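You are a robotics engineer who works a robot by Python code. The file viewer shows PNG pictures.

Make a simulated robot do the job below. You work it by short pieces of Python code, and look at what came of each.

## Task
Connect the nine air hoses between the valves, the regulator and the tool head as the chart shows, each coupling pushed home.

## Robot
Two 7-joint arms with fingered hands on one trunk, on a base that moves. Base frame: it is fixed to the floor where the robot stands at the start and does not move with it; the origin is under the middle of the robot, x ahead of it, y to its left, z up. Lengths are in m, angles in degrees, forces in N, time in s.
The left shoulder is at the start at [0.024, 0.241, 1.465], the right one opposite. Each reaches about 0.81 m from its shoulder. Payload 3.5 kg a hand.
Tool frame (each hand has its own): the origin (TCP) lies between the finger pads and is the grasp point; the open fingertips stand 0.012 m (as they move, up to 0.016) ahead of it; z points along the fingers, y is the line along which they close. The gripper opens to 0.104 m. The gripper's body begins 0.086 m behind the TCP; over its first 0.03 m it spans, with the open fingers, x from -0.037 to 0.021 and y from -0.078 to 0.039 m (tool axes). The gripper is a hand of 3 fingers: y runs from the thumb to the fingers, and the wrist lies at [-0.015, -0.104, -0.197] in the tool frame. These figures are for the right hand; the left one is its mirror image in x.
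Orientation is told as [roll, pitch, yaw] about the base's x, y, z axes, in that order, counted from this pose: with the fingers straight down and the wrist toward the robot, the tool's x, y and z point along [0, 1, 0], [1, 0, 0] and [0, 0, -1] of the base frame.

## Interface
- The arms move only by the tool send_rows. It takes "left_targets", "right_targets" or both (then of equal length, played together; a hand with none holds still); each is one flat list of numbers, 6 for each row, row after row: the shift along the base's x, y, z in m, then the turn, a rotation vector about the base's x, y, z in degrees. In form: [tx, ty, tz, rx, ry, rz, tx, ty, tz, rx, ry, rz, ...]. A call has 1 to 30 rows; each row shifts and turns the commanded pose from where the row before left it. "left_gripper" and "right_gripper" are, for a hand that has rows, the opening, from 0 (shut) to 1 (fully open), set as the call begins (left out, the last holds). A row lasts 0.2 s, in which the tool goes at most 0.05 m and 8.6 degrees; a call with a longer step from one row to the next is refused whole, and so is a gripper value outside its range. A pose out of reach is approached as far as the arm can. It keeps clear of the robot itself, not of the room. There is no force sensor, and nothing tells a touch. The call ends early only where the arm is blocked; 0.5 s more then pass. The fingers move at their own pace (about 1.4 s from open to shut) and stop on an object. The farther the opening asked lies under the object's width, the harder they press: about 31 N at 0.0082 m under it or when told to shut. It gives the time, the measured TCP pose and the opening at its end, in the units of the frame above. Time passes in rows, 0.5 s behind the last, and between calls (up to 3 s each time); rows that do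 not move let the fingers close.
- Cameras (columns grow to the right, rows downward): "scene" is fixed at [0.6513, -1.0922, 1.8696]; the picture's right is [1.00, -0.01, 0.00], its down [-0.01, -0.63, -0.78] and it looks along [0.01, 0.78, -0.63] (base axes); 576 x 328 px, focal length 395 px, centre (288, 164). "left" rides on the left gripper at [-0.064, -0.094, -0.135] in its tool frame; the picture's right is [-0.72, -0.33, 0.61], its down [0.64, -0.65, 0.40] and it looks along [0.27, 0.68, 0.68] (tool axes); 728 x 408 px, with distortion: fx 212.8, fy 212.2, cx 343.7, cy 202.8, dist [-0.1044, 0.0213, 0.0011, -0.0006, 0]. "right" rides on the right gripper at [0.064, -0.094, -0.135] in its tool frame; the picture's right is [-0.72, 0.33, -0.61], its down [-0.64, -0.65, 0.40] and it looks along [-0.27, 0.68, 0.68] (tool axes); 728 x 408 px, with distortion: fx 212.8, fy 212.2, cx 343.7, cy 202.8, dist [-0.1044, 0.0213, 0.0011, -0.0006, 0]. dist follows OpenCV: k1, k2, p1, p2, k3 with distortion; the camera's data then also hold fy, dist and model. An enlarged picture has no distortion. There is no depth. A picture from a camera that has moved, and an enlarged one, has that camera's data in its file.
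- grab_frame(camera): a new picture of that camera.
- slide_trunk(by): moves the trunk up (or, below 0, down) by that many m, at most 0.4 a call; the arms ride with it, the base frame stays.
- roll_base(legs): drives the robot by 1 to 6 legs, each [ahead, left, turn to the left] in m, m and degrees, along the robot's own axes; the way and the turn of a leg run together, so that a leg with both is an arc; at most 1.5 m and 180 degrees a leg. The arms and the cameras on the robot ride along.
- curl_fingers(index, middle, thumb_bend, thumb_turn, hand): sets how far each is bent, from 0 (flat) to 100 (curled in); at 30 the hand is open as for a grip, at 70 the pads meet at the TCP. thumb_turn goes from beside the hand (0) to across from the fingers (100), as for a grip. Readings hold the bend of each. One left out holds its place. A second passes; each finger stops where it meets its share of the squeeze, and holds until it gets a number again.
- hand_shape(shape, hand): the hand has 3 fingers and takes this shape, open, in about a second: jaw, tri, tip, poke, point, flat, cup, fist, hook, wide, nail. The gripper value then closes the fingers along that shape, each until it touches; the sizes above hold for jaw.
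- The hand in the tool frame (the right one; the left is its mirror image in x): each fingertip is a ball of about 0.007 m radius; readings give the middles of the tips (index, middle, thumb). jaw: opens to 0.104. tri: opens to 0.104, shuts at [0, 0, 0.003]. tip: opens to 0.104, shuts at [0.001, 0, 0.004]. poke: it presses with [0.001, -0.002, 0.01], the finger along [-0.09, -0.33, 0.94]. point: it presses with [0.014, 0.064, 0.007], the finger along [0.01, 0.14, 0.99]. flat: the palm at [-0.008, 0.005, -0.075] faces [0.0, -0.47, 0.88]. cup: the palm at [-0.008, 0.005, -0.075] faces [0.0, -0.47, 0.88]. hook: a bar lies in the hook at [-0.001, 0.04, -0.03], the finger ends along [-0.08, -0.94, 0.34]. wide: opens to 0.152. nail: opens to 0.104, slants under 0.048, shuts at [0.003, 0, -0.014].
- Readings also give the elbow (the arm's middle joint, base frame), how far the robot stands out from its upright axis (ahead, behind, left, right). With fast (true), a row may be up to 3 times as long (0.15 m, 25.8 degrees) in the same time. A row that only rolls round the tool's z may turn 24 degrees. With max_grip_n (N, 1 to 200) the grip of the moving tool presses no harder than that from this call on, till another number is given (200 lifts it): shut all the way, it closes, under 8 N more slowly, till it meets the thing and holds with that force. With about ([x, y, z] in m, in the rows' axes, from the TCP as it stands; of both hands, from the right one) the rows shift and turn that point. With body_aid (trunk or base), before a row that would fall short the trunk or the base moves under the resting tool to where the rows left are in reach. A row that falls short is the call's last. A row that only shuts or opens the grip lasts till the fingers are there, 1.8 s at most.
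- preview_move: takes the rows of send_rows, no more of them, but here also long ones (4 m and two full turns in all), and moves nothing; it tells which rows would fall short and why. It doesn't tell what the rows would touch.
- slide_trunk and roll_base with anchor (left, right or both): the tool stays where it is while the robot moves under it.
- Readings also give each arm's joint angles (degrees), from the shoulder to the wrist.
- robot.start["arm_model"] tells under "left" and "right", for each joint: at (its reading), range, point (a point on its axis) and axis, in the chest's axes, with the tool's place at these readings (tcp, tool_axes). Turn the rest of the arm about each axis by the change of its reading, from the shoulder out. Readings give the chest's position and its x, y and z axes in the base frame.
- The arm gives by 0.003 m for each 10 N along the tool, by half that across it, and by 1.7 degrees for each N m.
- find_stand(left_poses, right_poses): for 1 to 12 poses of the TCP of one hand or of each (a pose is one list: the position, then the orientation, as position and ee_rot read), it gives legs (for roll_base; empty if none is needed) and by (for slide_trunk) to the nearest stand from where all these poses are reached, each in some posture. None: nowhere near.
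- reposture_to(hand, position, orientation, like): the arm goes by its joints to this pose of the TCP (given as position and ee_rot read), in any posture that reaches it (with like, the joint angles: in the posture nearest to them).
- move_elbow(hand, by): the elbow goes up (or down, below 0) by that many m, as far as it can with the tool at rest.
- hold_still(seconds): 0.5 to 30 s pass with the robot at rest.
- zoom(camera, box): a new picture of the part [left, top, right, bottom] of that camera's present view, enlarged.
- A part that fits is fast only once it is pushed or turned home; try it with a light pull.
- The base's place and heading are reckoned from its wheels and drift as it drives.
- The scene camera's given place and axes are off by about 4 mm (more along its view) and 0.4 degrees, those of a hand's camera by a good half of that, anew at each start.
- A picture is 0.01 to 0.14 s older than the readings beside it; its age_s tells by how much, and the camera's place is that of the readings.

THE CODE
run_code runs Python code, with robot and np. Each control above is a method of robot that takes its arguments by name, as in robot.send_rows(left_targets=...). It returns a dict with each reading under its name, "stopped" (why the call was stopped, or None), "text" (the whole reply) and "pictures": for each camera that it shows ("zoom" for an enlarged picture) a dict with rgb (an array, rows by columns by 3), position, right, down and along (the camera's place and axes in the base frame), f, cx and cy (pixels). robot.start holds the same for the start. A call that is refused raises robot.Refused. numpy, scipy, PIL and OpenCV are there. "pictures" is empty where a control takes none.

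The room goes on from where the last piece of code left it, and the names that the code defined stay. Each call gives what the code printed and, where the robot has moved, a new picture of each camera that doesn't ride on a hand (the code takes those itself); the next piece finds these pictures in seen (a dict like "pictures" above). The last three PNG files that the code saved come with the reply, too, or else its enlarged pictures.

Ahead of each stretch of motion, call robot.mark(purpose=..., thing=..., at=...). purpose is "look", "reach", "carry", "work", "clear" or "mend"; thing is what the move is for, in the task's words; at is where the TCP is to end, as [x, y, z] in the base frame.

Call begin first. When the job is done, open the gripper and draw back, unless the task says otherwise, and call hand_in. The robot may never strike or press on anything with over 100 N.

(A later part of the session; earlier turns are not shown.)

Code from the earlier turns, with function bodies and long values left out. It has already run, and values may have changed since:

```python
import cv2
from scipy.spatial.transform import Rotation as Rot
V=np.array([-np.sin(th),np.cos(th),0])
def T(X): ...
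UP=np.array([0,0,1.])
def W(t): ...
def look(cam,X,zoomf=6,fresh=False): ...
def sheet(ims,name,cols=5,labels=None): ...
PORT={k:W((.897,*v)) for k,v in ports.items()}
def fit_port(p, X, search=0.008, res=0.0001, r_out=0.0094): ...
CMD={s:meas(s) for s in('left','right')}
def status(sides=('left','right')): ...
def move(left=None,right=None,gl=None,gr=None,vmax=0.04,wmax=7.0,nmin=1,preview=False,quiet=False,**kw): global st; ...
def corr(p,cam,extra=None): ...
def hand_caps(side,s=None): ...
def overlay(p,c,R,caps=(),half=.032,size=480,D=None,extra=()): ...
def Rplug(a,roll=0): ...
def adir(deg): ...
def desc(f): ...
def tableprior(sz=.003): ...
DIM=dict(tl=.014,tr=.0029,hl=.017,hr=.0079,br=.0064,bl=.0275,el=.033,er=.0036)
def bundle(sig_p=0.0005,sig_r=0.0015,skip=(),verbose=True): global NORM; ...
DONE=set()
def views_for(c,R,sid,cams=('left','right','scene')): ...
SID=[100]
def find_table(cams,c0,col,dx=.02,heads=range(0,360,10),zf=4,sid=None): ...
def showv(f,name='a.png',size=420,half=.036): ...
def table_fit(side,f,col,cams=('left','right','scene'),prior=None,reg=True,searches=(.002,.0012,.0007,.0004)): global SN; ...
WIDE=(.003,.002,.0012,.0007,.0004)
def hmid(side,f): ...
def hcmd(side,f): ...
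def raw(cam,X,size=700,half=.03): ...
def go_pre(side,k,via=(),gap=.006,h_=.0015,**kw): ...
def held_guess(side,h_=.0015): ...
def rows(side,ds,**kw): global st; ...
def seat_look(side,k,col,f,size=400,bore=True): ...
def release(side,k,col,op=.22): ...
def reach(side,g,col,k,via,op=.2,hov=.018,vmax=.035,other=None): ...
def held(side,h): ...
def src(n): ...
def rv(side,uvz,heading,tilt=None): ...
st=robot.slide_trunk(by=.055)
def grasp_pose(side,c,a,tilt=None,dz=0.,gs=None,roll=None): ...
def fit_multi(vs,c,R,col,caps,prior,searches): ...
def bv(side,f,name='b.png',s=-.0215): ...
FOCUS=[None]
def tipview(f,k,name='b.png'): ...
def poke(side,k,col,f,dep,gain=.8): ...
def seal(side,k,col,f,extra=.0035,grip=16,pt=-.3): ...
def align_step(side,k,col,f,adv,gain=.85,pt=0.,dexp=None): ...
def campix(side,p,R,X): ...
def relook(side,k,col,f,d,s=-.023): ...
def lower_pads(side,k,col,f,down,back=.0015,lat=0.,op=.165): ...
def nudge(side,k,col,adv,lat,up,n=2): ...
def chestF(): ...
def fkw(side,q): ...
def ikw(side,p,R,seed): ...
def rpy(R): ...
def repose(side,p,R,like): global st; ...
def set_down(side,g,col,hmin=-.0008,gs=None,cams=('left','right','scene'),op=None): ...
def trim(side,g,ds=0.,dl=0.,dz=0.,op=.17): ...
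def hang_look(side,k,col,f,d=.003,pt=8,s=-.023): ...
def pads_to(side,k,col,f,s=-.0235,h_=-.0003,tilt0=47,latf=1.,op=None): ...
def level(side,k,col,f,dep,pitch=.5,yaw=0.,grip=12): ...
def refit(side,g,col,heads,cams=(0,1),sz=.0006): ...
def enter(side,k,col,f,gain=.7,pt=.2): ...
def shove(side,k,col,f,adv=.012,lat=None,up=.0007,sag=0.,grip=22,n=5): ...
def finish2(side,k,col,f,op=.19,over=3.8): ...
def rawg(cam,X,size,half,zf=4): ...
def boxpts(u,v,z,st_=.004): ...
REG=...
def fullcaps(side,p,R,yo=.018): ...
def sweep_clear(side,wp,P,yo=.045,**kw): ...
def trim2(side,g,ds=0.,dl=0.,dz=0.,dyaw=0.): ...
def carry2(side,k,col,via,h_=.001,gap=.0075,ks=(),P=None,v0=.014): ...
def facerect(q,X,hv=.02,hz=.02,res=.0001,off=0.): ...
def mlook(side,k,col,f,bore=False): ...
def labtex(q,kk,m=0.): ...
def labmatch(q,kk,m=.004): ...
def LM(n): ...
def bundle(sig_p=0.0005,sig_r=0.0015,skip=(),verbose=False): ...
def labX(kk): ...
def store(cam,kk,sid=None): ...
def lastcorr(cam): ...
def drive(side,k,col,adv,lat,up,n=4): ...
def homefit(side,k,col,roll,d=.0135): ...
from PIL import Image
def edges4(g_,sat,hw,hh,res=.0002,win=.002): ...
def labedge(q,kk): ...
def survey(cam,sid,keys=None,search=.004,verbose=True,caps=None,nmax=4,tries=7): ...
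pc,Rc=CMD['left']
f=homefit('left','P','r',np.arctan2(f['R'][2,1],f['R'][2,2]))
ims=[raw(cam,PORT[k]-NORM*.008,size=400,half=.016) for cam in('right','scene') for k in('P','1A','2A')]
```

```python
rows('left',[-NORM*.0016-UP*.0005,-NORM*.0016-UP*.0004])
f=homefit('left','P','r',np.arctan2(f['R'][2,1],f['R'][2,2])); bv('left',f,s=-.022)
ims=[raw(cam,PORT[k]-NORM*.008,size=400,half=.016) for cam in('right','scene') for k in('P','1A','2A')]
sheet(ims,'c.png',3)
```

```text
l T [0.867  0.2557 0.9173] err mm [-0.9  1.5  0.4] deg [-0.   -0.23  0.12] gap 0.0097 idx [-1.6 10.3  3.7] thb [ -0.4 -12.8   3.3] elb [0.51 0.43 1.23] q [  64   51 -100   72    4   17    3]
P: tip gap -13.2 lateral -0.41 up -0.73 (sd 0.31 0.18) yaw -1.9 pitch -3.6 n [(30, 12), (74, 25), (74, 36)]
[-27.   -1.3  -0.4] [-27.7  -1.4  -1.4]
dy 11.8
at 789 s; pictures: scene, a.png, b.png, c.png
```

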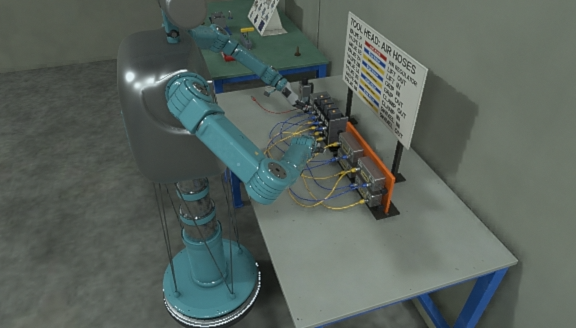

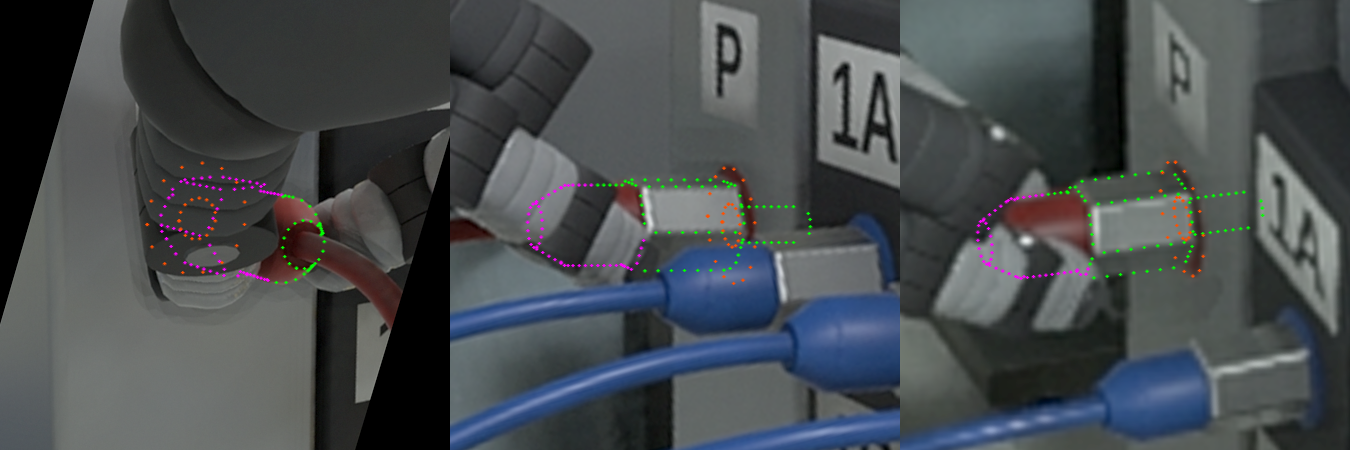

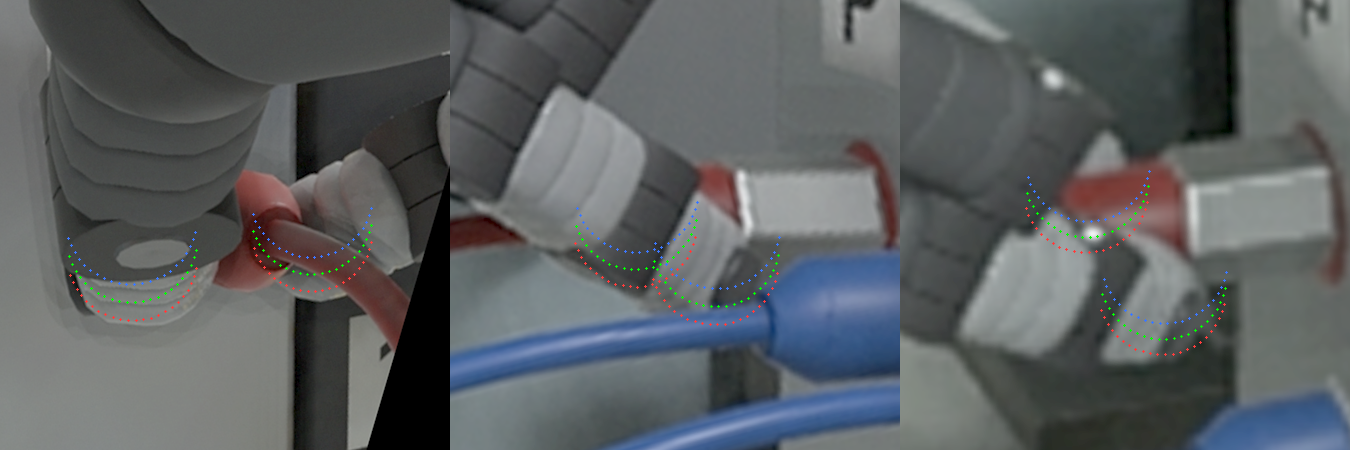

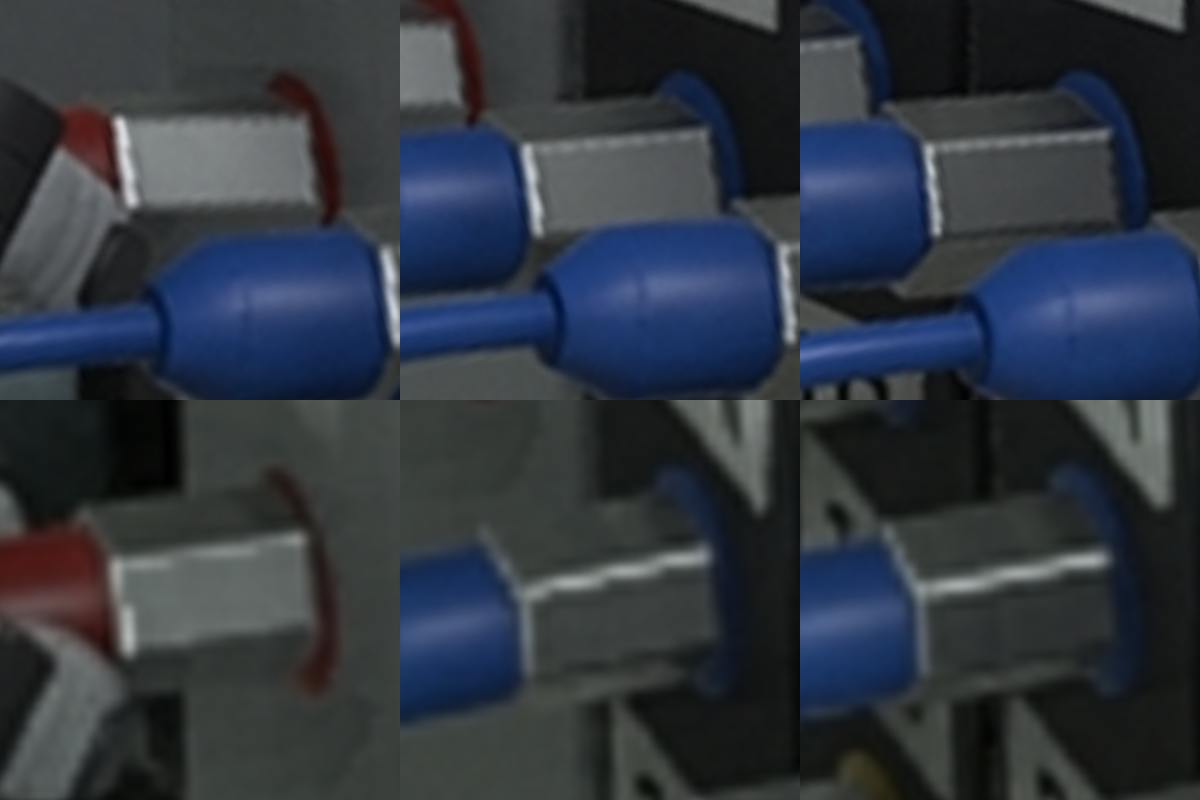

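```python
DONE.add('P'); w=release('left','P','r',op=.19)
f=homefit('left','P','r',np.arctan2(f['R'][2,1],f['R'][2,2]))
ims=[raw(cam,PORT[k]-NORM*.008,size=400,half=.016) for cam in('right','scene') for k in('P','1A','2A')]
sheet(ims,'c.png',3)
g=find_table(['scene','right'],W((.688,.548,.8265)),'r',dx=.015,heads=range(80,116,5),zf=6)
showv(g,'a.png',size=450)
pc,Rc=CMD['left']; seed=np.array(st['left_joint angles'])
for tl in (52,45,38):
    pg,Rg=grasp_pose('left',g['c'],g['R'][:,0],tilt=tl)
    q,e,pts=ikw('left',pg,Rg,np.array([17,64,-64,80,150,46,-113.])); print(tl,q.round(),e,T(pts[3]).round(2))
pg,Rg=grasp_pose('left',g['c'],g['R'][:,0])
via=[(pc+UP*.02-NORM*.012,Rc),rv('left',(.81,.32,.97),12),rv('left',(.72,.48,.92),60)]
r=move(left=via+[(pg+UP*.036,Rg),(pg+UP*.022,Rg),(pg,Rg)],vmax=.03,preview=True)
```

```text
P: tip gap -13.2 lateral -0.34 up -0.55 (sd 0.27 0.17) yaw -1.4 pitch -2.2 n [(46, 24), (68, 22), (74, 42)]
[-27.4   0.5  -1.3] [-27.7  -1.1  -0.6]
coarse 15.3 c [0.6886 0.5744 0.828 ] head 100.6 pitch -4.3 roll 0.6 n [(111, 28), (97, 29)] sd [0.22 0.49 0.2 ]
52 [   7.   42.  -26.   75.  153.   58. -142.] 3.032748299158379e-16 [0.37 0.4  1.1 ]
45 [   5.   46.  -25.   78.  162.   54. -141.] 0.0008553515987138858 [0.37 0.42 1.11]
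38 [   1.   43.  -12.   80.  162.   49. -151.] 0.036994284731343495 [0.35 0.41 1.1 ]
18 rows; every row is in reach
left fingertips at the last pose, as now bent (base frame): [[0.512, 0.741, 0.829], [0.509, 0.696, 0.869], [0.482, 0.724, 0.83]]
at 791 s; pictures: scene, c.png, a.png
```

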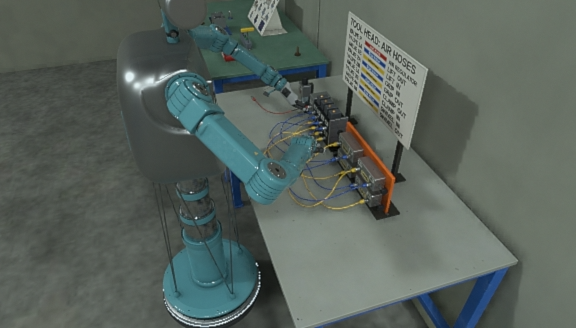

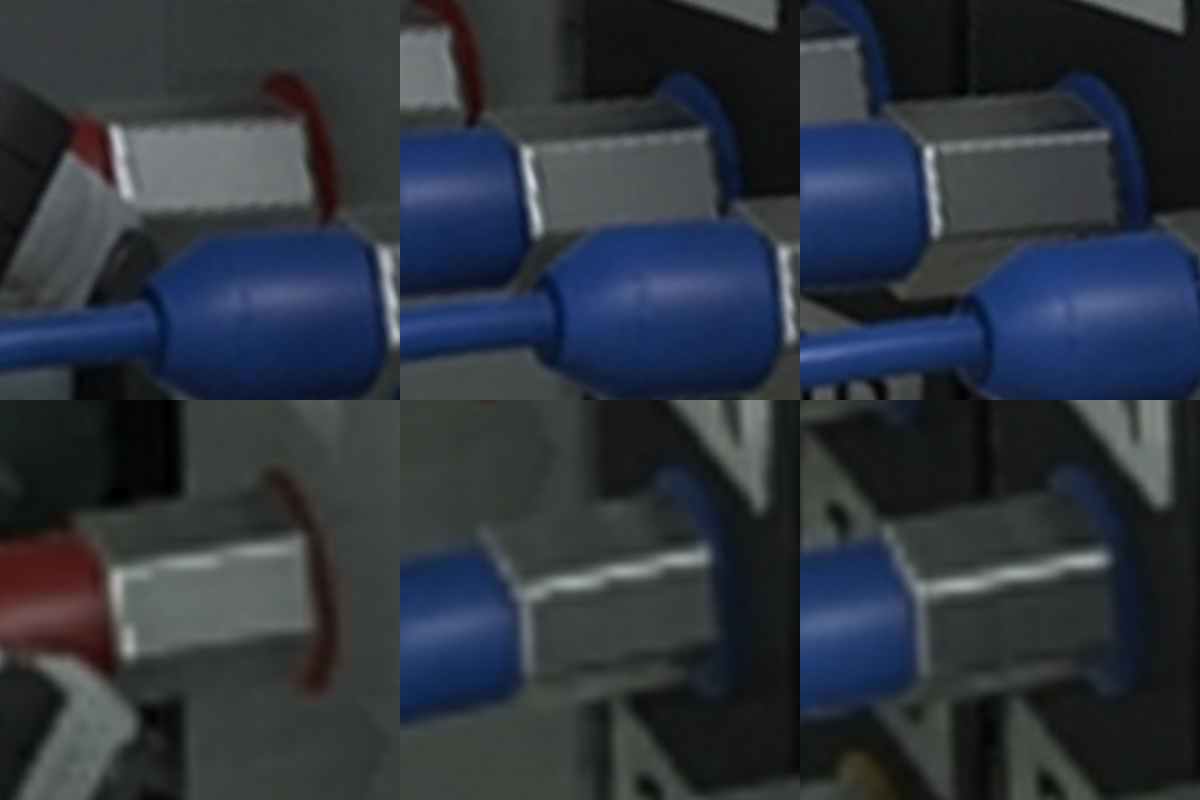

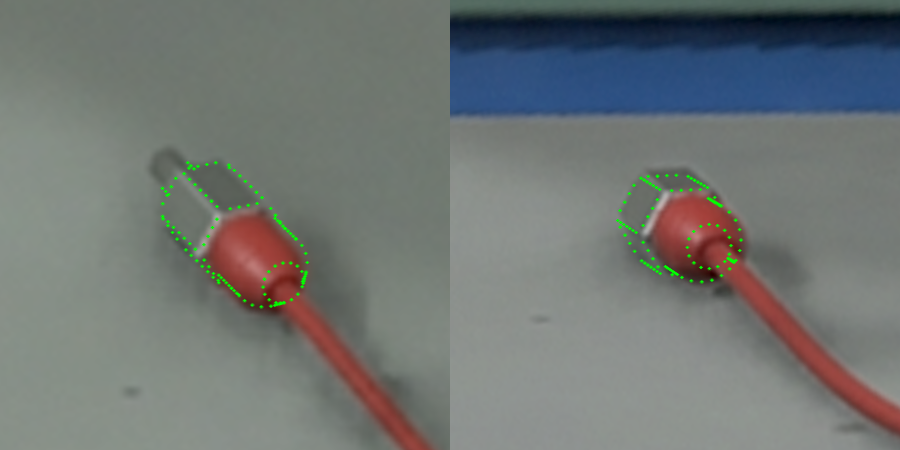

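```python
FOCUS[0]='AIR'
g['c']=np.array([g['c'][0],g['c'][1],.8265]); g['R']=Rplug(adir(101))
g=reach('left',g,'r','AIR',via,op=.19,hov=.022,vmax=.026)
r=robot.grab_frame(camera='left'); Image.fromarray(r['pictures']['left']['rgb']).save('/tmp/left.png')
```

```text
l T [0.6948 0.5483 0.8526] err mm [-1.6  0.7 -1.1] deg [-0.12  0.08  0.2 ] gap 0.0188 idx [ 0.3 17.3  3.8] thb [  0.2 -17.3   3.4] elb [0.35 0.36 1.07] q [  1  30  -4  80 -32 -54  20]
left unregistered
c [0.6906 0.5818 0.825 ] head 98.1 pitch 0.4 roll -2.9 n [(104, 32), (98, 33), (76, 17)] sd [0.13 0.29 0.13] [array([-29.4, -16.6,  26. ]), array([-31.7,  18. ,  25.6])]
[-30.8   1.8  26.2] [-30.9   1.5  25. ]
at 795 s; pictures: scene, a.png, left.png
```

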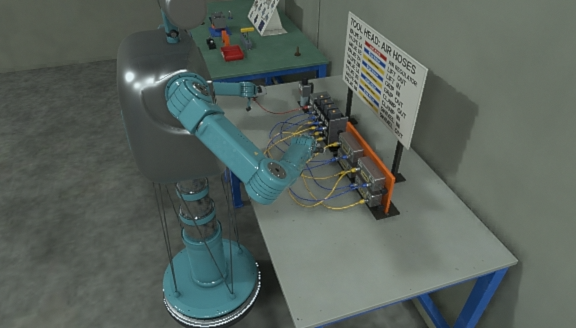

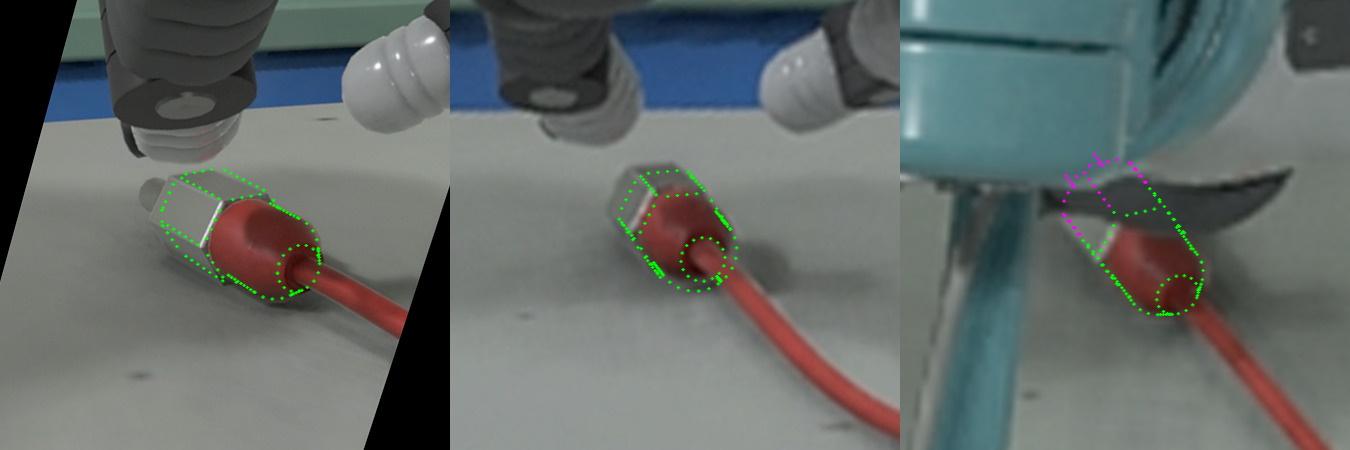

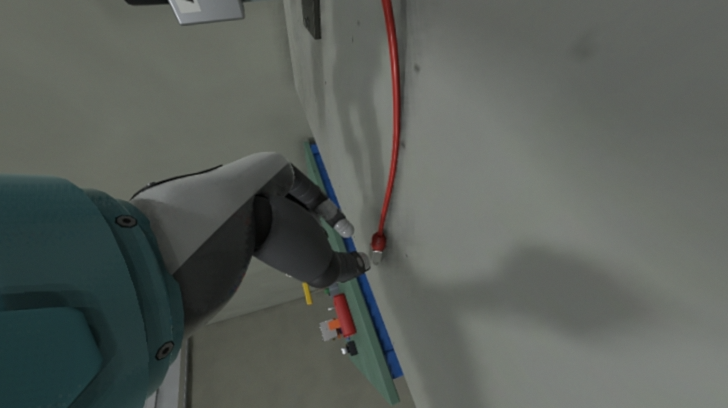

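```python
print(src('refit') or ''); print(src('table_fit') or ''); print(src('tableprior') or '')
vl=[q for q in g['vs'] if q['cam']=='left']; caps=g['caps']
Rc_=vl[0]; ims=[]; res_=[]
for ds in(0,-.004,-.008):
  for hh in (98,103):
    R0=Rplug(adir(hh)); mid=g['c']-g['R'][:,0]*.023; dirv=(mid-vl[0]['position']); dirv/=np.linalg.norm(dirv)
    mid=mid+dirv*ds+UP*.0004
    h=fit_multi(vl,mid+R0[:,0]*.023,R0,'r',caps,tableprior(.003),(.0015,.001,.0006,.0004)); h['vs']=vl; h['caps']=caps; h['p']=vl[0]
    print(ds,hh,desc(h),hmid('left',h)); res_.append(h); ims.append(overlay(vl[0],h['c'],h['R'],caps,size=500,half=.026))
sheet(ims,'a.png',3)
```

```text
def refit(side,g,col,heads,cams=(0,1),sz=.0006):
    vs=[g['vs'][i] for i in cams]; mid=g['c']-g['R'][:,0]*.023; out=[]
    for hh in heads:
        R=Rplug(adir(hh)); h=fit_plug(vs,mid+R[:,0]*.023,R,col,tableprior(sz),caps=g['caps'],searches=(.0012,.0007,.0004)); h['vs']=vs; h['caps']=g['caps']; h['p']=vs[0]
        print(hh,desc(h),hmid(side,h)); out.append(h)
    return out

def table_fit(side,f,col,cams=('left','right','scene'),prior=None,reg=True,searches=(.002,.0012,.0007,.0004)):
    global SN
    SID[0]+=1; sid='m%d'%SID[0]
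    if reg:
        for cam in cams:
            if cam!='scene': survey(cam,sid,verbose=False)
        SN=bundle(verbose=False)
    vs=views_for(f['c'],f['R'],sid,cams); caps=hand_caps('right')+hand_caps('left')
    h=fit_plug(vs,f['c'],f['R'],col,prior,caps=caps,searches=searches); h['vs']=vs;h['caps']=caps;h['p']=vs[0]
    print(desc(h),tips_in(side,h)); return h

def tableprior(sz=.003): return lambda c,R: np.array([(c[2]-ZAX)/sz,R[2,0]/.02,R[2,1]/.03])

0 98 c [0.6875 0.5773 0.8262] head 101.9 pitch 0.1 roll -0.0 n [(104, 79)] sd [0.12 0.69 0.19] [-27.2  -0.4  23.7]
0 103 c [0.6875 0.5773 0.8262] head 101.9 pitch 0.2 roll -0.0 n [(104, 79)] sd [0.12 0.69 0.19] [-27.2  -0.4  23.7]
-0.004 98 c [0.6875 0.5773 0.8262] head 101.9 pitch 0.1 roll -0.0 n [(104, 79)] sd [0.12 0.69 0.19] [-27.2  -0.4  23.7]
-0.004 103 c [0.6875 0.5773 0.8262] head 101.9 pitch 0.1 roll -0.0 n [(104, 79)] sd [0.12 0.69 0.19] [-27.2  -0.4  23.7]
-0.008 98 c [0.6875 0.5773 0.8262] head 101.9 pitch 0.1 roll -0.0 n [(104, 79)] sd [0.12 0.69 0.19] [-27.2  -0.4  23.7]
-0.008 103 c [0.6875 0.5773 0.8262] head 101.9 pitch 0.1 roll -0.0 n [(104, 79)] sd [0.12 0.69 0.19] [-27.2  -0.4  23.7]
at 795 s; pictures: a.png
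```

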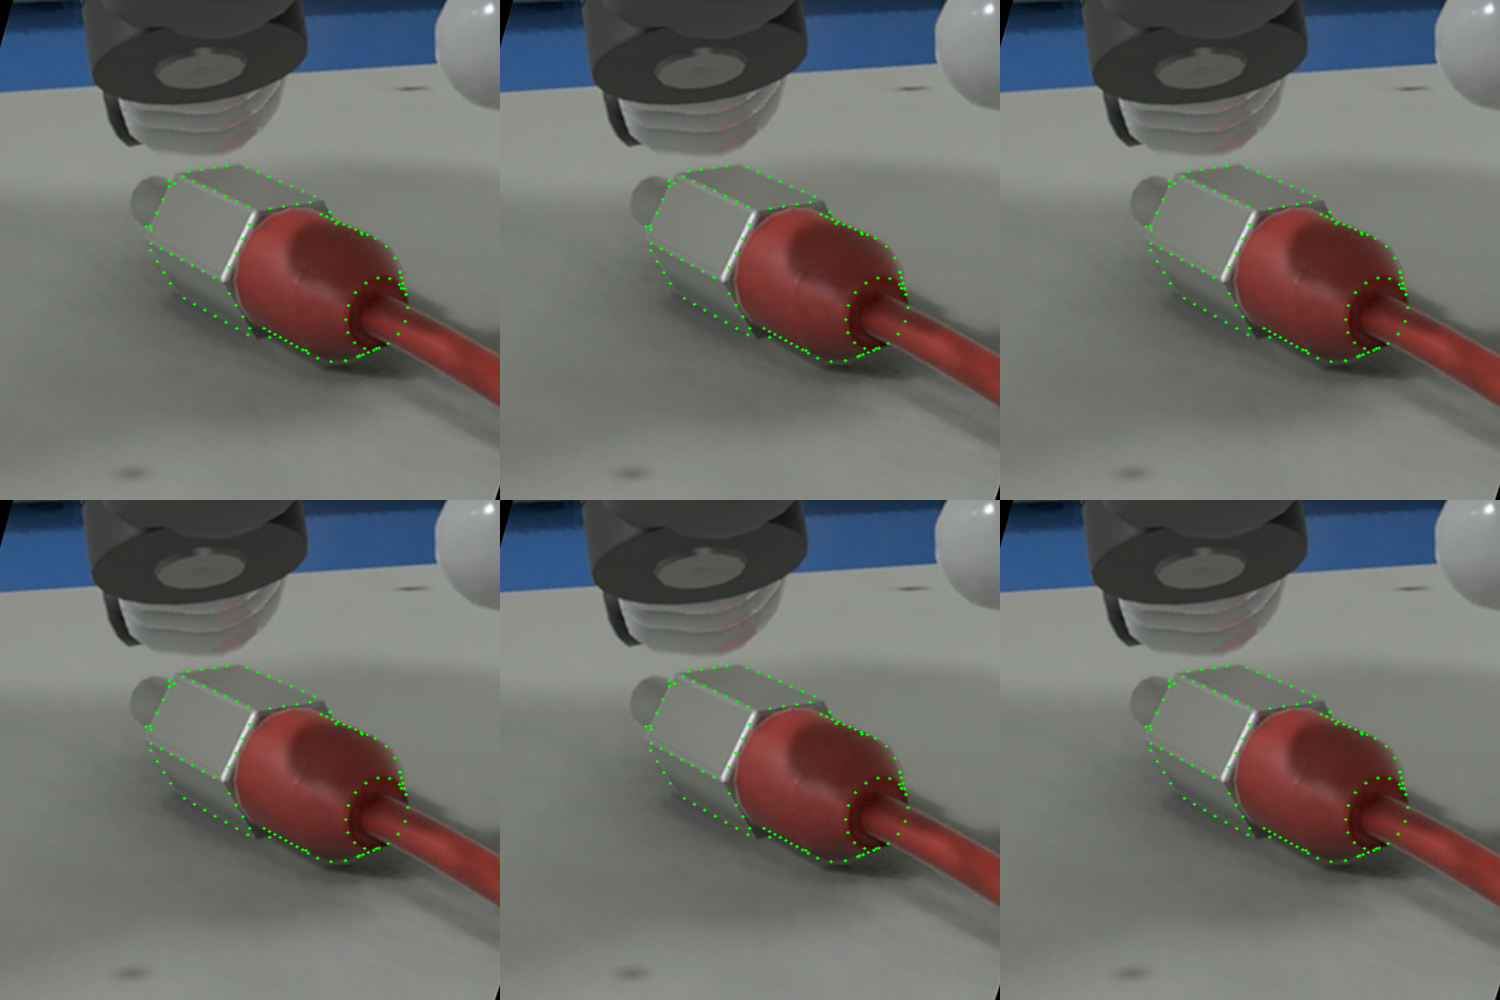

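```python
g0=res_[0]; g0['c']=np.array([g0['c'][0],g0['c'][1],.8265])
g=set_down('left',g0,'r',hmin=.0008,cams=('left',))
sid='m%d'%SID[0]; survey('right',sid,verbose=False); SN=bundle(verbose=False)
g2=dict(g); g2['vs']=views_for(g['c'],g['R'],sid,('left','right'))
bv('left',g2,s=-.024); showv(g2,'a.png',size=450)
```

```text
shift [ -1.1   3.1 -22.6]
l T [0.6936 0.5514 0.8315] err mm [-1.8  0.7  0.4] deg [-0.12  0.08 -0.34] gap 0.0188 idx [ 0.3 17.3  3.8] thb [  0.2 -17.3   3.4] elb [0.36 0.36 1.07] q [  3  29  -4  74 -36 -50  24]
left unregistered
right keeps last
c [0.6874 0.5774 0.827 ] head 104.4 pitch 0.8 roll -0.5 n [(60, 34)] sd [0.4  0.86 0.24] [array([-24.3, -17. ,   3. ]), array([-23.1,  17.6,   2.6])]
open [-23.9   1.3   1.7] [-24.    1.1   2.1]
left unregistered
dy 17.1
at 796 s; pictures: scene, b.png, a.png
```

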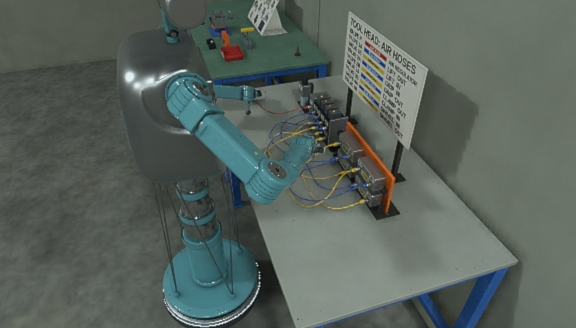

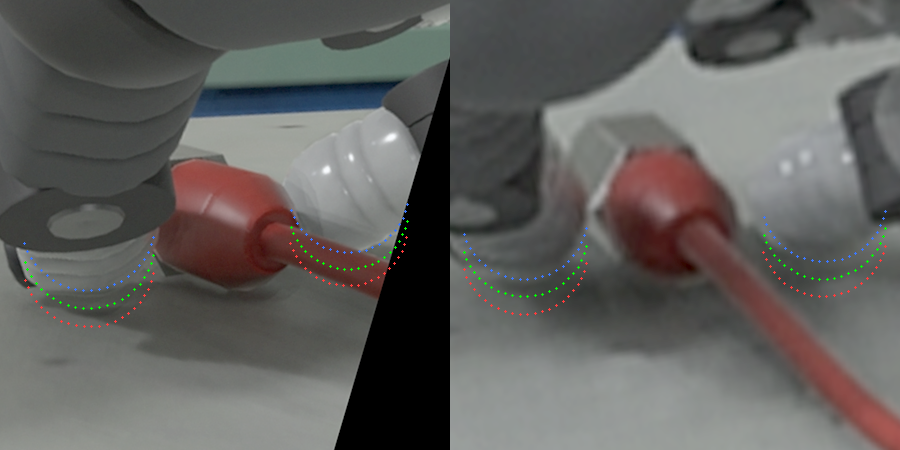

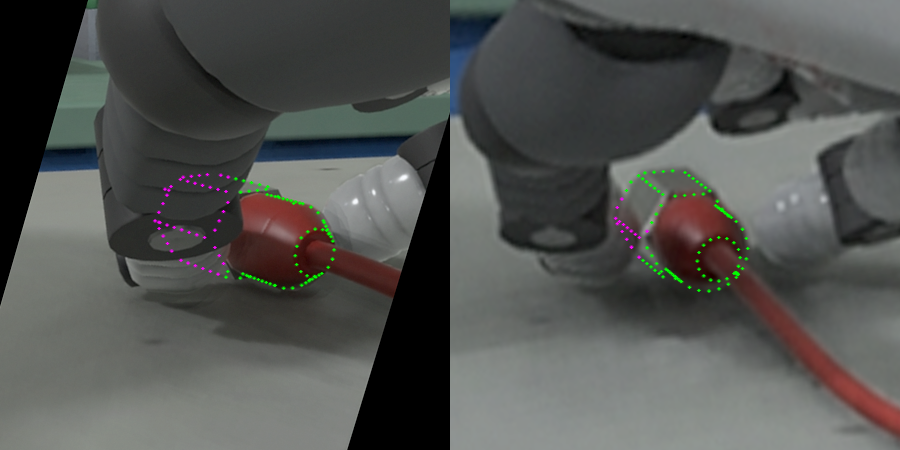

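```python
gk=dict(c=g0['c'],R=g0['R'])
trim2('left',gk,ds=.0003,dl=-.0006,dz=-.0015)
g=table_fit('left',gk,'r',cams=('left',),prior=tableprior(.0008),searches=(.0012,.0007,.0004)); print(hcmd('left',g),hmid('left',g))
g2=dict(g); g2['vs']=views_for(g['c'],g['R'],sid,('left','right'))
bv('left',g2,s=-.024)
```

```text
l T [0.6925 0.553  0.8298] err mm [-3.4  1.9  0.2] deg [-0.12  0.08 -0.44] gap 0.0196 idx [ 0.3 17.3  3.8] thb [  1.  -16.6   3.2] elb [0.36 0.35 1.06] q [  3  29  -4  74 -36 -50  24]
left unregistered
right keeps last
c [0.6865 0.5775 0.8272] head 105.5 pitch 1.2 roll 0.0 n [(61, 34)] sd [0.45 0.86 0.25] [array([-23.3, -16.7,   1.3]), array([-21. ,  17.1,   1.6])]
[-24.    0.3   0.2] [-22.6   1.4   0.3]
dy 17.2
at 797 s; pictures: scene, b.png
```

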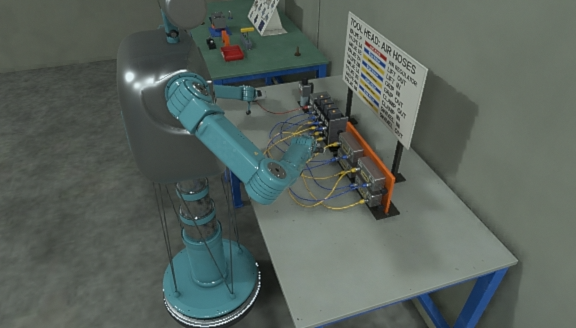

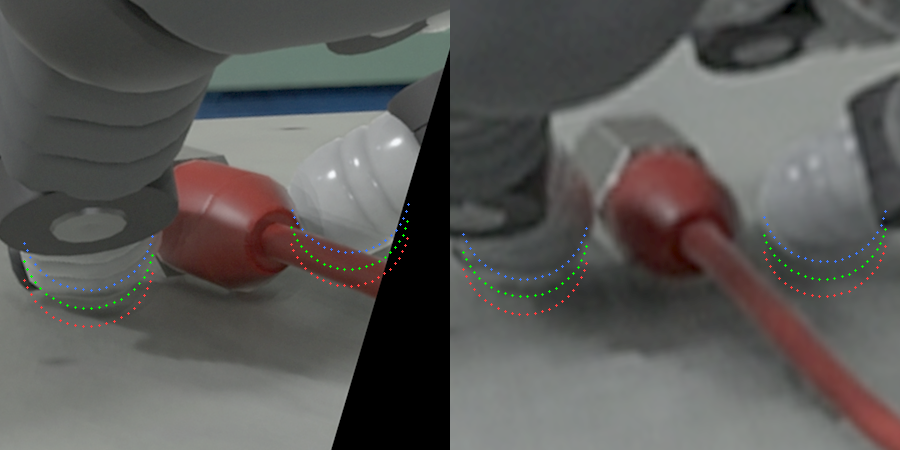

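```python
side='left'
rows(side,[-UP*.0005]+[np.zeros(3)]*3,left_gripper=0.,max_grip_n=5.5)
rows(side,[UP*z for z in(.001,.0015,.0025,.004,.005)])
h=table_fit(side,dict(c=gk['c']+UP*.0125,R=gk['R']),'r',cams=('left','right'),searches=WIDE); h=fit_multi(h['vs'],h['c'],h['R'],'r',h['caps'],None,WIDE)|dict(vs=h['vs'],caps=h['caps'])
print(desc(h),hcmd(side,h),hmid(side,h),held(side,h)); showv(h,'a.png',size=450); bv(side,h,s=-.024)
```

```text
l T [0.693  0.5514 0.8293] err mm [-3.   0.4  0.2] deg [-0.08 -0.12 -0.44] gap 0.0059 idx [-1.  11.4  4.2] thb [  1.7 -11.8   2.8] elb [0.36 0.35 1.06] q [  3  29  -4  74 -36 -50  24]
l T [0.6929 0.553  0.844 ] err mm [-3.   2.   0.9] deg [-0.08 -0.12 -0.34] gap 0.0059 idx [-0.9 10.9  5.1] thb [  0.  -12.8   2.9] elb [0.35 0.36 1.06] q [  2  30  -4  78 -33 -52  21]
left unregistered
c [0.6883 0.5853 0.8384] head 109.2 pitch 5.5 roll -15.6 n [(41, 14), (55, 16)] sd [0.31 0.44 0.26] [array([-29.7,  -5.1,   4.9]), array([-27.5,  18.6,   6.3])]
tips apart 23.8
c [0.6997 0.6076 0.8303] head 101.9 pitch 1.4 roll -36.2 n [(35, 19), (59, 20)] sd [0.29 0.52 0.24] [-50.4  17.9  11.3] [-49.1  18.6  12.2] True
dy 11.8
at 800 s; pictures: scene, a.png, b.png
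```

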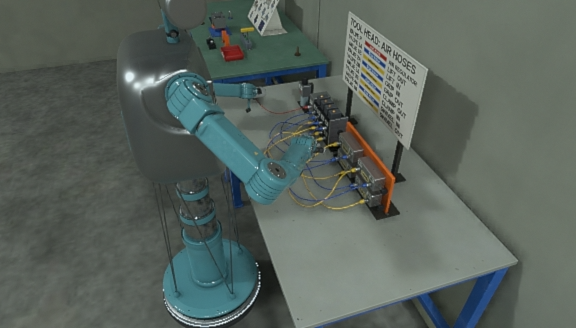

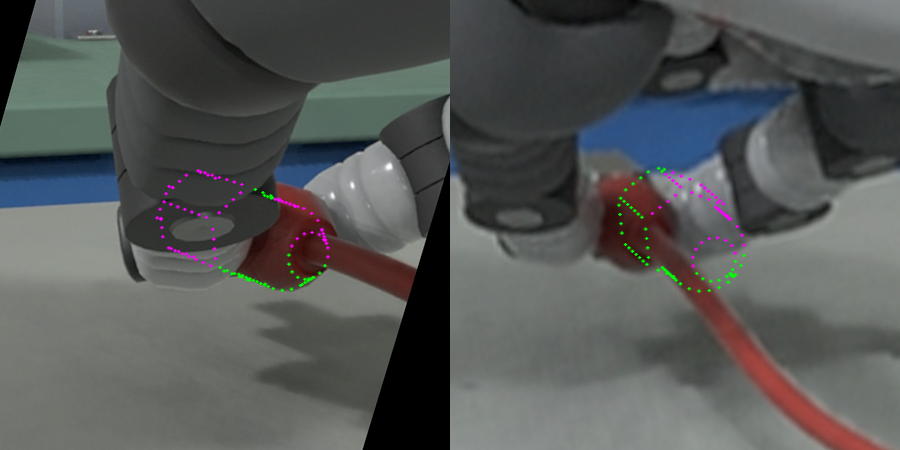

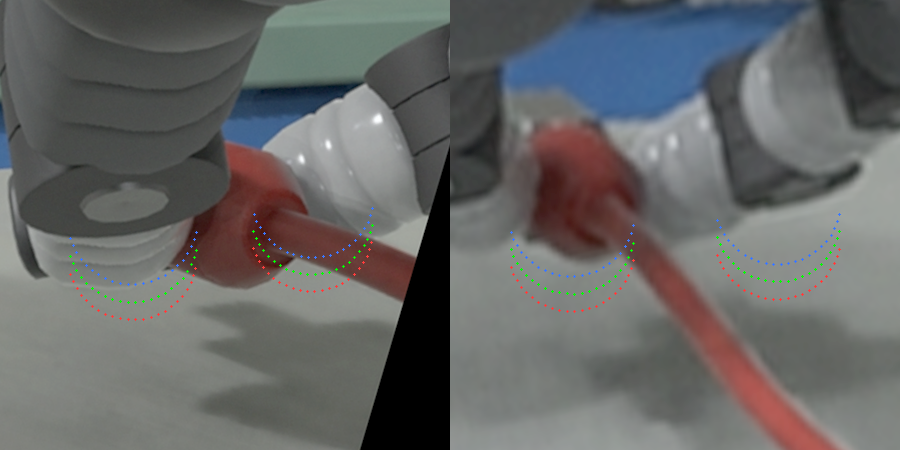

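```python
c_,R_=held_guess('left',.001)
vl=[q for q in views_for(c_,R_,'m%d'%SID[0],('left','right'))]
caps=hand_caps('left')+hand_caps('right')
def pr(c,R): 
    return np.r_[(c-c_)/.0015,Rot.from_matrix(R_.T@R).as_rotvec()/np.radians(3)]
h=fit_multi(vl[:1],c_,R_,'r',caps,pr,(.001,.0006,.0004)); h['vs']=vl; h['caps']=caps; h['p']=vl[0]
print(desc(h),hmid('left',h),hcmd('left',h)); bv('left',h,s=-.024)
# AIR survey
FOCUS[0]='P'; SID[0]+=1; sid='m%d'%SID[0]; survey('right',sid,verbose=True); SN=bundle(verbose=True)
rs=[];ims=[]
for cam in('right','scene'):
    p=look(cam,PORT['AIR'],6); q=corr(p,cam,SN.get((sid,cam)))
    Xc,sc,inl,r_=fit_port(q,PORT['AIR'],.005); print(cam,T(Xc).round(4),sc,inl,r_); rs.append((np.array(q['position']),Xc))
    ims.append(cv2.resize(facerect(q,PORT['AIR'],.05,.05,.0002),(500,500))); ims.append(raw(cam,PORT['AIR'],size=500,half=.07))
sheet(ims,'a.png',4); FOCUS[0]='AIR'
```

```text
c [0.6865 0.5784 0.8372] head 103.4 pitch -2.7 roll -1.2 n [(51, 24)] sd [0.57 0.91 0.39] [-23.7   0.3   2.9] [-25.   -0.4   2. ]
dy 11.8
right m501 
lab P 0.979 [-0.   -0.97  1.18]
lab 1A 0.995 [-0.   -0.75  1.19]
lab 2A 0.977 [-0.   -0.81  1.05]
left unregistered
right ['lab_P', 'lab_1A', 'lab_2A'] [-0.21 -0.19  0.01] [ 0.046 -0.068 -0.01 ] rms 0.21
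right [0.8978 0.4111 0.9138] 0.41797494888305664 0.6111111111111112 0.00938087323700072
scene [0.8978 0.4104 0.9132] 0.30454021692276 0.5138888888888888 0.009109428148224746
at 800 s; pictures: b.png, a.png
```

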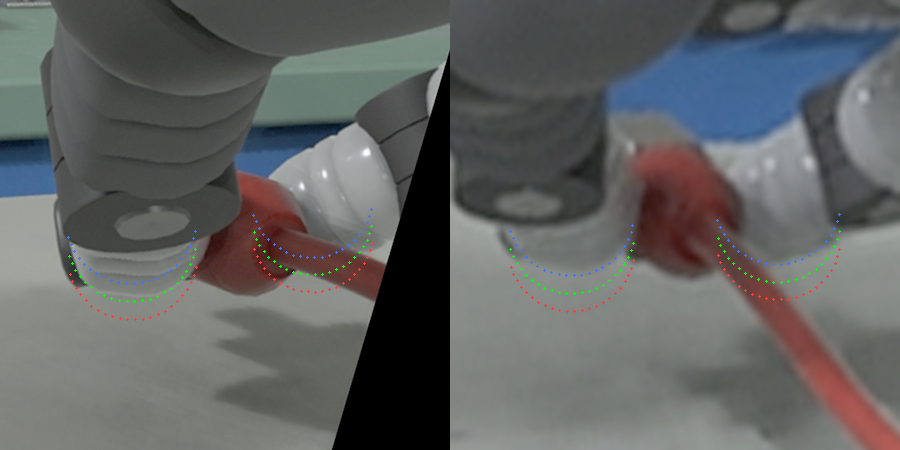

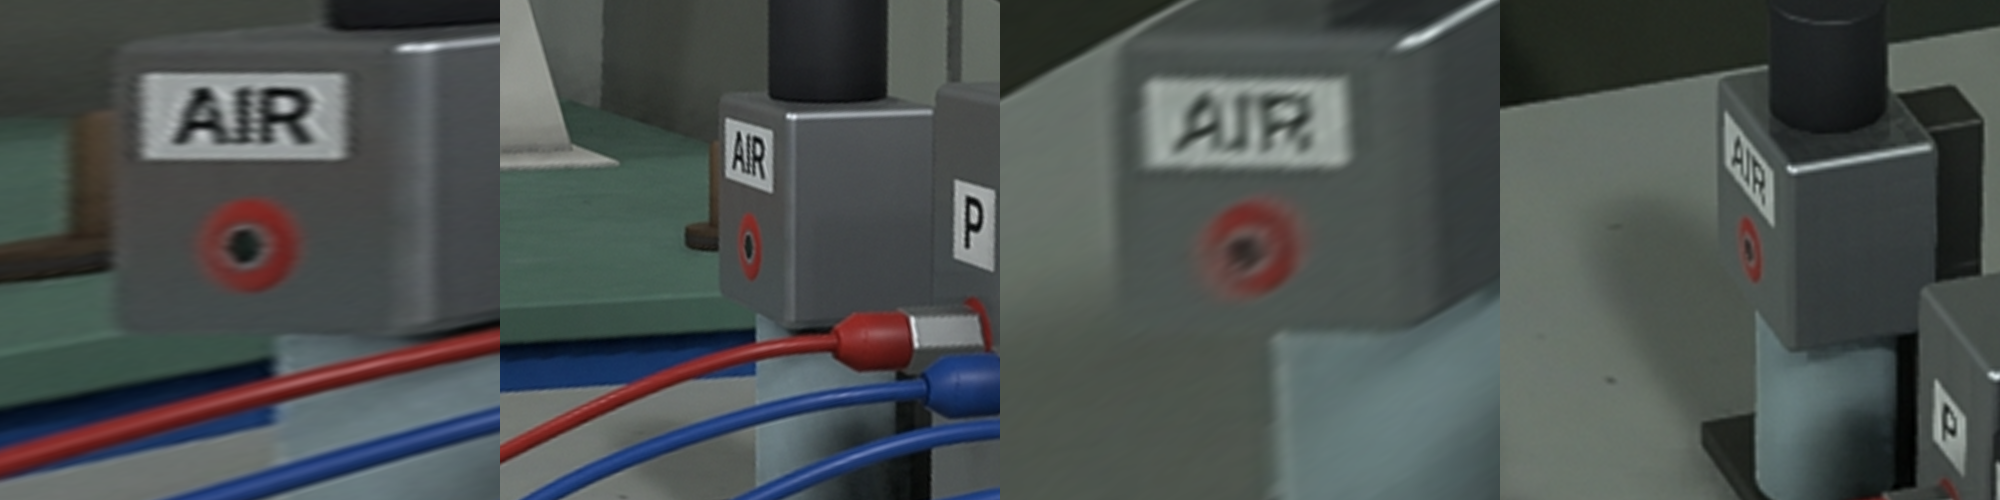

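```python
PORT['AIR']=W((.8978,.4108,.9136))
via=[rv('left',(.702,.54,.872),88),rv('left',(.728,.495,.908),55),rv('left',(.768,.44,.921),18)]
wp=go_pre('left','AIR',via=via,gap=.04,h_=.001)
print([T(w_[0]).round(3) for w_ in wp])
print(sweep_clear('left',go_pre('left','AIR',via=via,gap=-.0135,h_=.001),REG,.012))
r=move(left=wp,vmax=.014,wmax=4.6,preview=True)
wp2=go_pre('left','AIR',via=via,gap=-.028,h_=.001); r2=move(left=wp2,vmax=.03,wmax=7,preview=True)
```

```text
[array([0.702, 0.54 , 0.872]), array([0.728, 0.495, 0.908]), array([0.768, 0.44 , 0.921]), array([0.807, 0.41 , 0.919]), array([0.819, 0.41 , 0.917])]
(15.5, 0, array([0.873, 0.409, 0.917]))
24 rows; every row is in reach
left fingertips at the last pose, as now bent (base frame): [[0.664, 0.625, 0.914], [0.622, 0.627, 0.958], [0.657, 0.648, 0.916]]
17 rows; every row is in reach
left fingertips at the last pose, as now bent (base frame): [[0.73, 0.645, 0.913], [0.687, 0.647, 0.957], [0.722, 0.668, 0.915]]
at 800 s; pictures: scene
```

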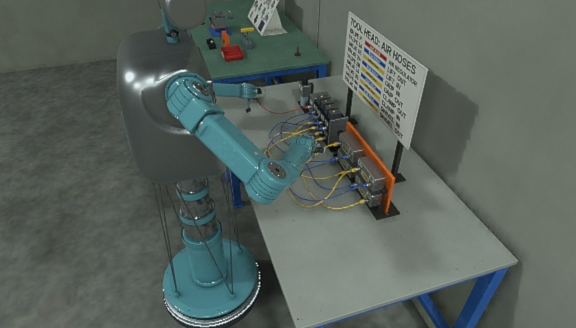

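```python
robot.mark(purpose='carry',thing='red hose coupling to AIR',at=[float(x) for x in wp[-1][0]])
move(left=wp,vmax=.013,wmax=4.2)
print(held('left',None))
r=robot.grab_frame(camera='left'); Image.fromarray(r['pictures']['left']['rgb']).resize((1456,816)).save('/tmp/left.png')
FOCUS[0]='P'; SID[0]+=1; sid='m%d'%SID[0]; survey('right',sid,verbose=True); survey('left',sid,verbose=True); SN=bundle(verbose=True); FOCUS[0]='AIR'
ims=[]; rs={}
for cam in('left','right','scene'):
    p=look(cam,PORT['AIR'],4.5 if cam=='left' else 6); q=corr(p,cam,SN.get((sid,cam)))
    Xc,sc,inl,r_=fit_port(q,PORT['AIR'],.005); print(cam,T(Xc).round(4),round(sc,2),round(inl,2),round(r_,5)); rs[cam]=(np.array(q['position']),Xc)
    ims.append(cv2.resize(facerect(q,PORT['AIR'],.04,.04,.0002),(500,500)))
sheet(ims,'a.png',3)
```

```text
l T [0.8165 0.4123 0.9171] err mm [-2.6  2.8 -0.2] deg [-0.3  -0.1   0.03] gap 0.0058 idx [-0.9 10.9  5.1] thb [  0.  -12.8   2.9] elb [0.43 0.46 1.18] q [ 31  58 -48  58 -33  46  16]
tips apart 23.8
True
right m502 
lab P 0.982 [-0.   -0.84  1.35]
lab 1A 0.995 [-0.   -0.88  1.36]
lab 2A 0.976 [-0.   -0.63  1.39]
left m502 
lab 4A 0.988 [-0.01 -1.91  0.04]
1B [ 1.44   nan -0.18 -0.04]
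2B [1.76  nan  nan 0.  ]
3B [ 1.62   nan -0.05   nan]
left ['lab_4A', 'lab_1B'] [ 0.36  0.38 -0.13] [-0.055  0.012 -0.03 ] rms 0.38
right ['lab_P', 'lab_1A', 'lab_2A'] [-0.38 -0.2  -0.03] [ 0.048 -0.077  0.007] rms 0.27
left [0.8978 0.4099 0.9135] 0.76 0.93 0.00944
right [0.8978 0.4108 0.9138] 0.41 0.61 0.00939
scene [0.8978 0.4103 0.9132] 0.28 0.47 0.00911
at 805 s; pictures: scene, left.png, a.png
```

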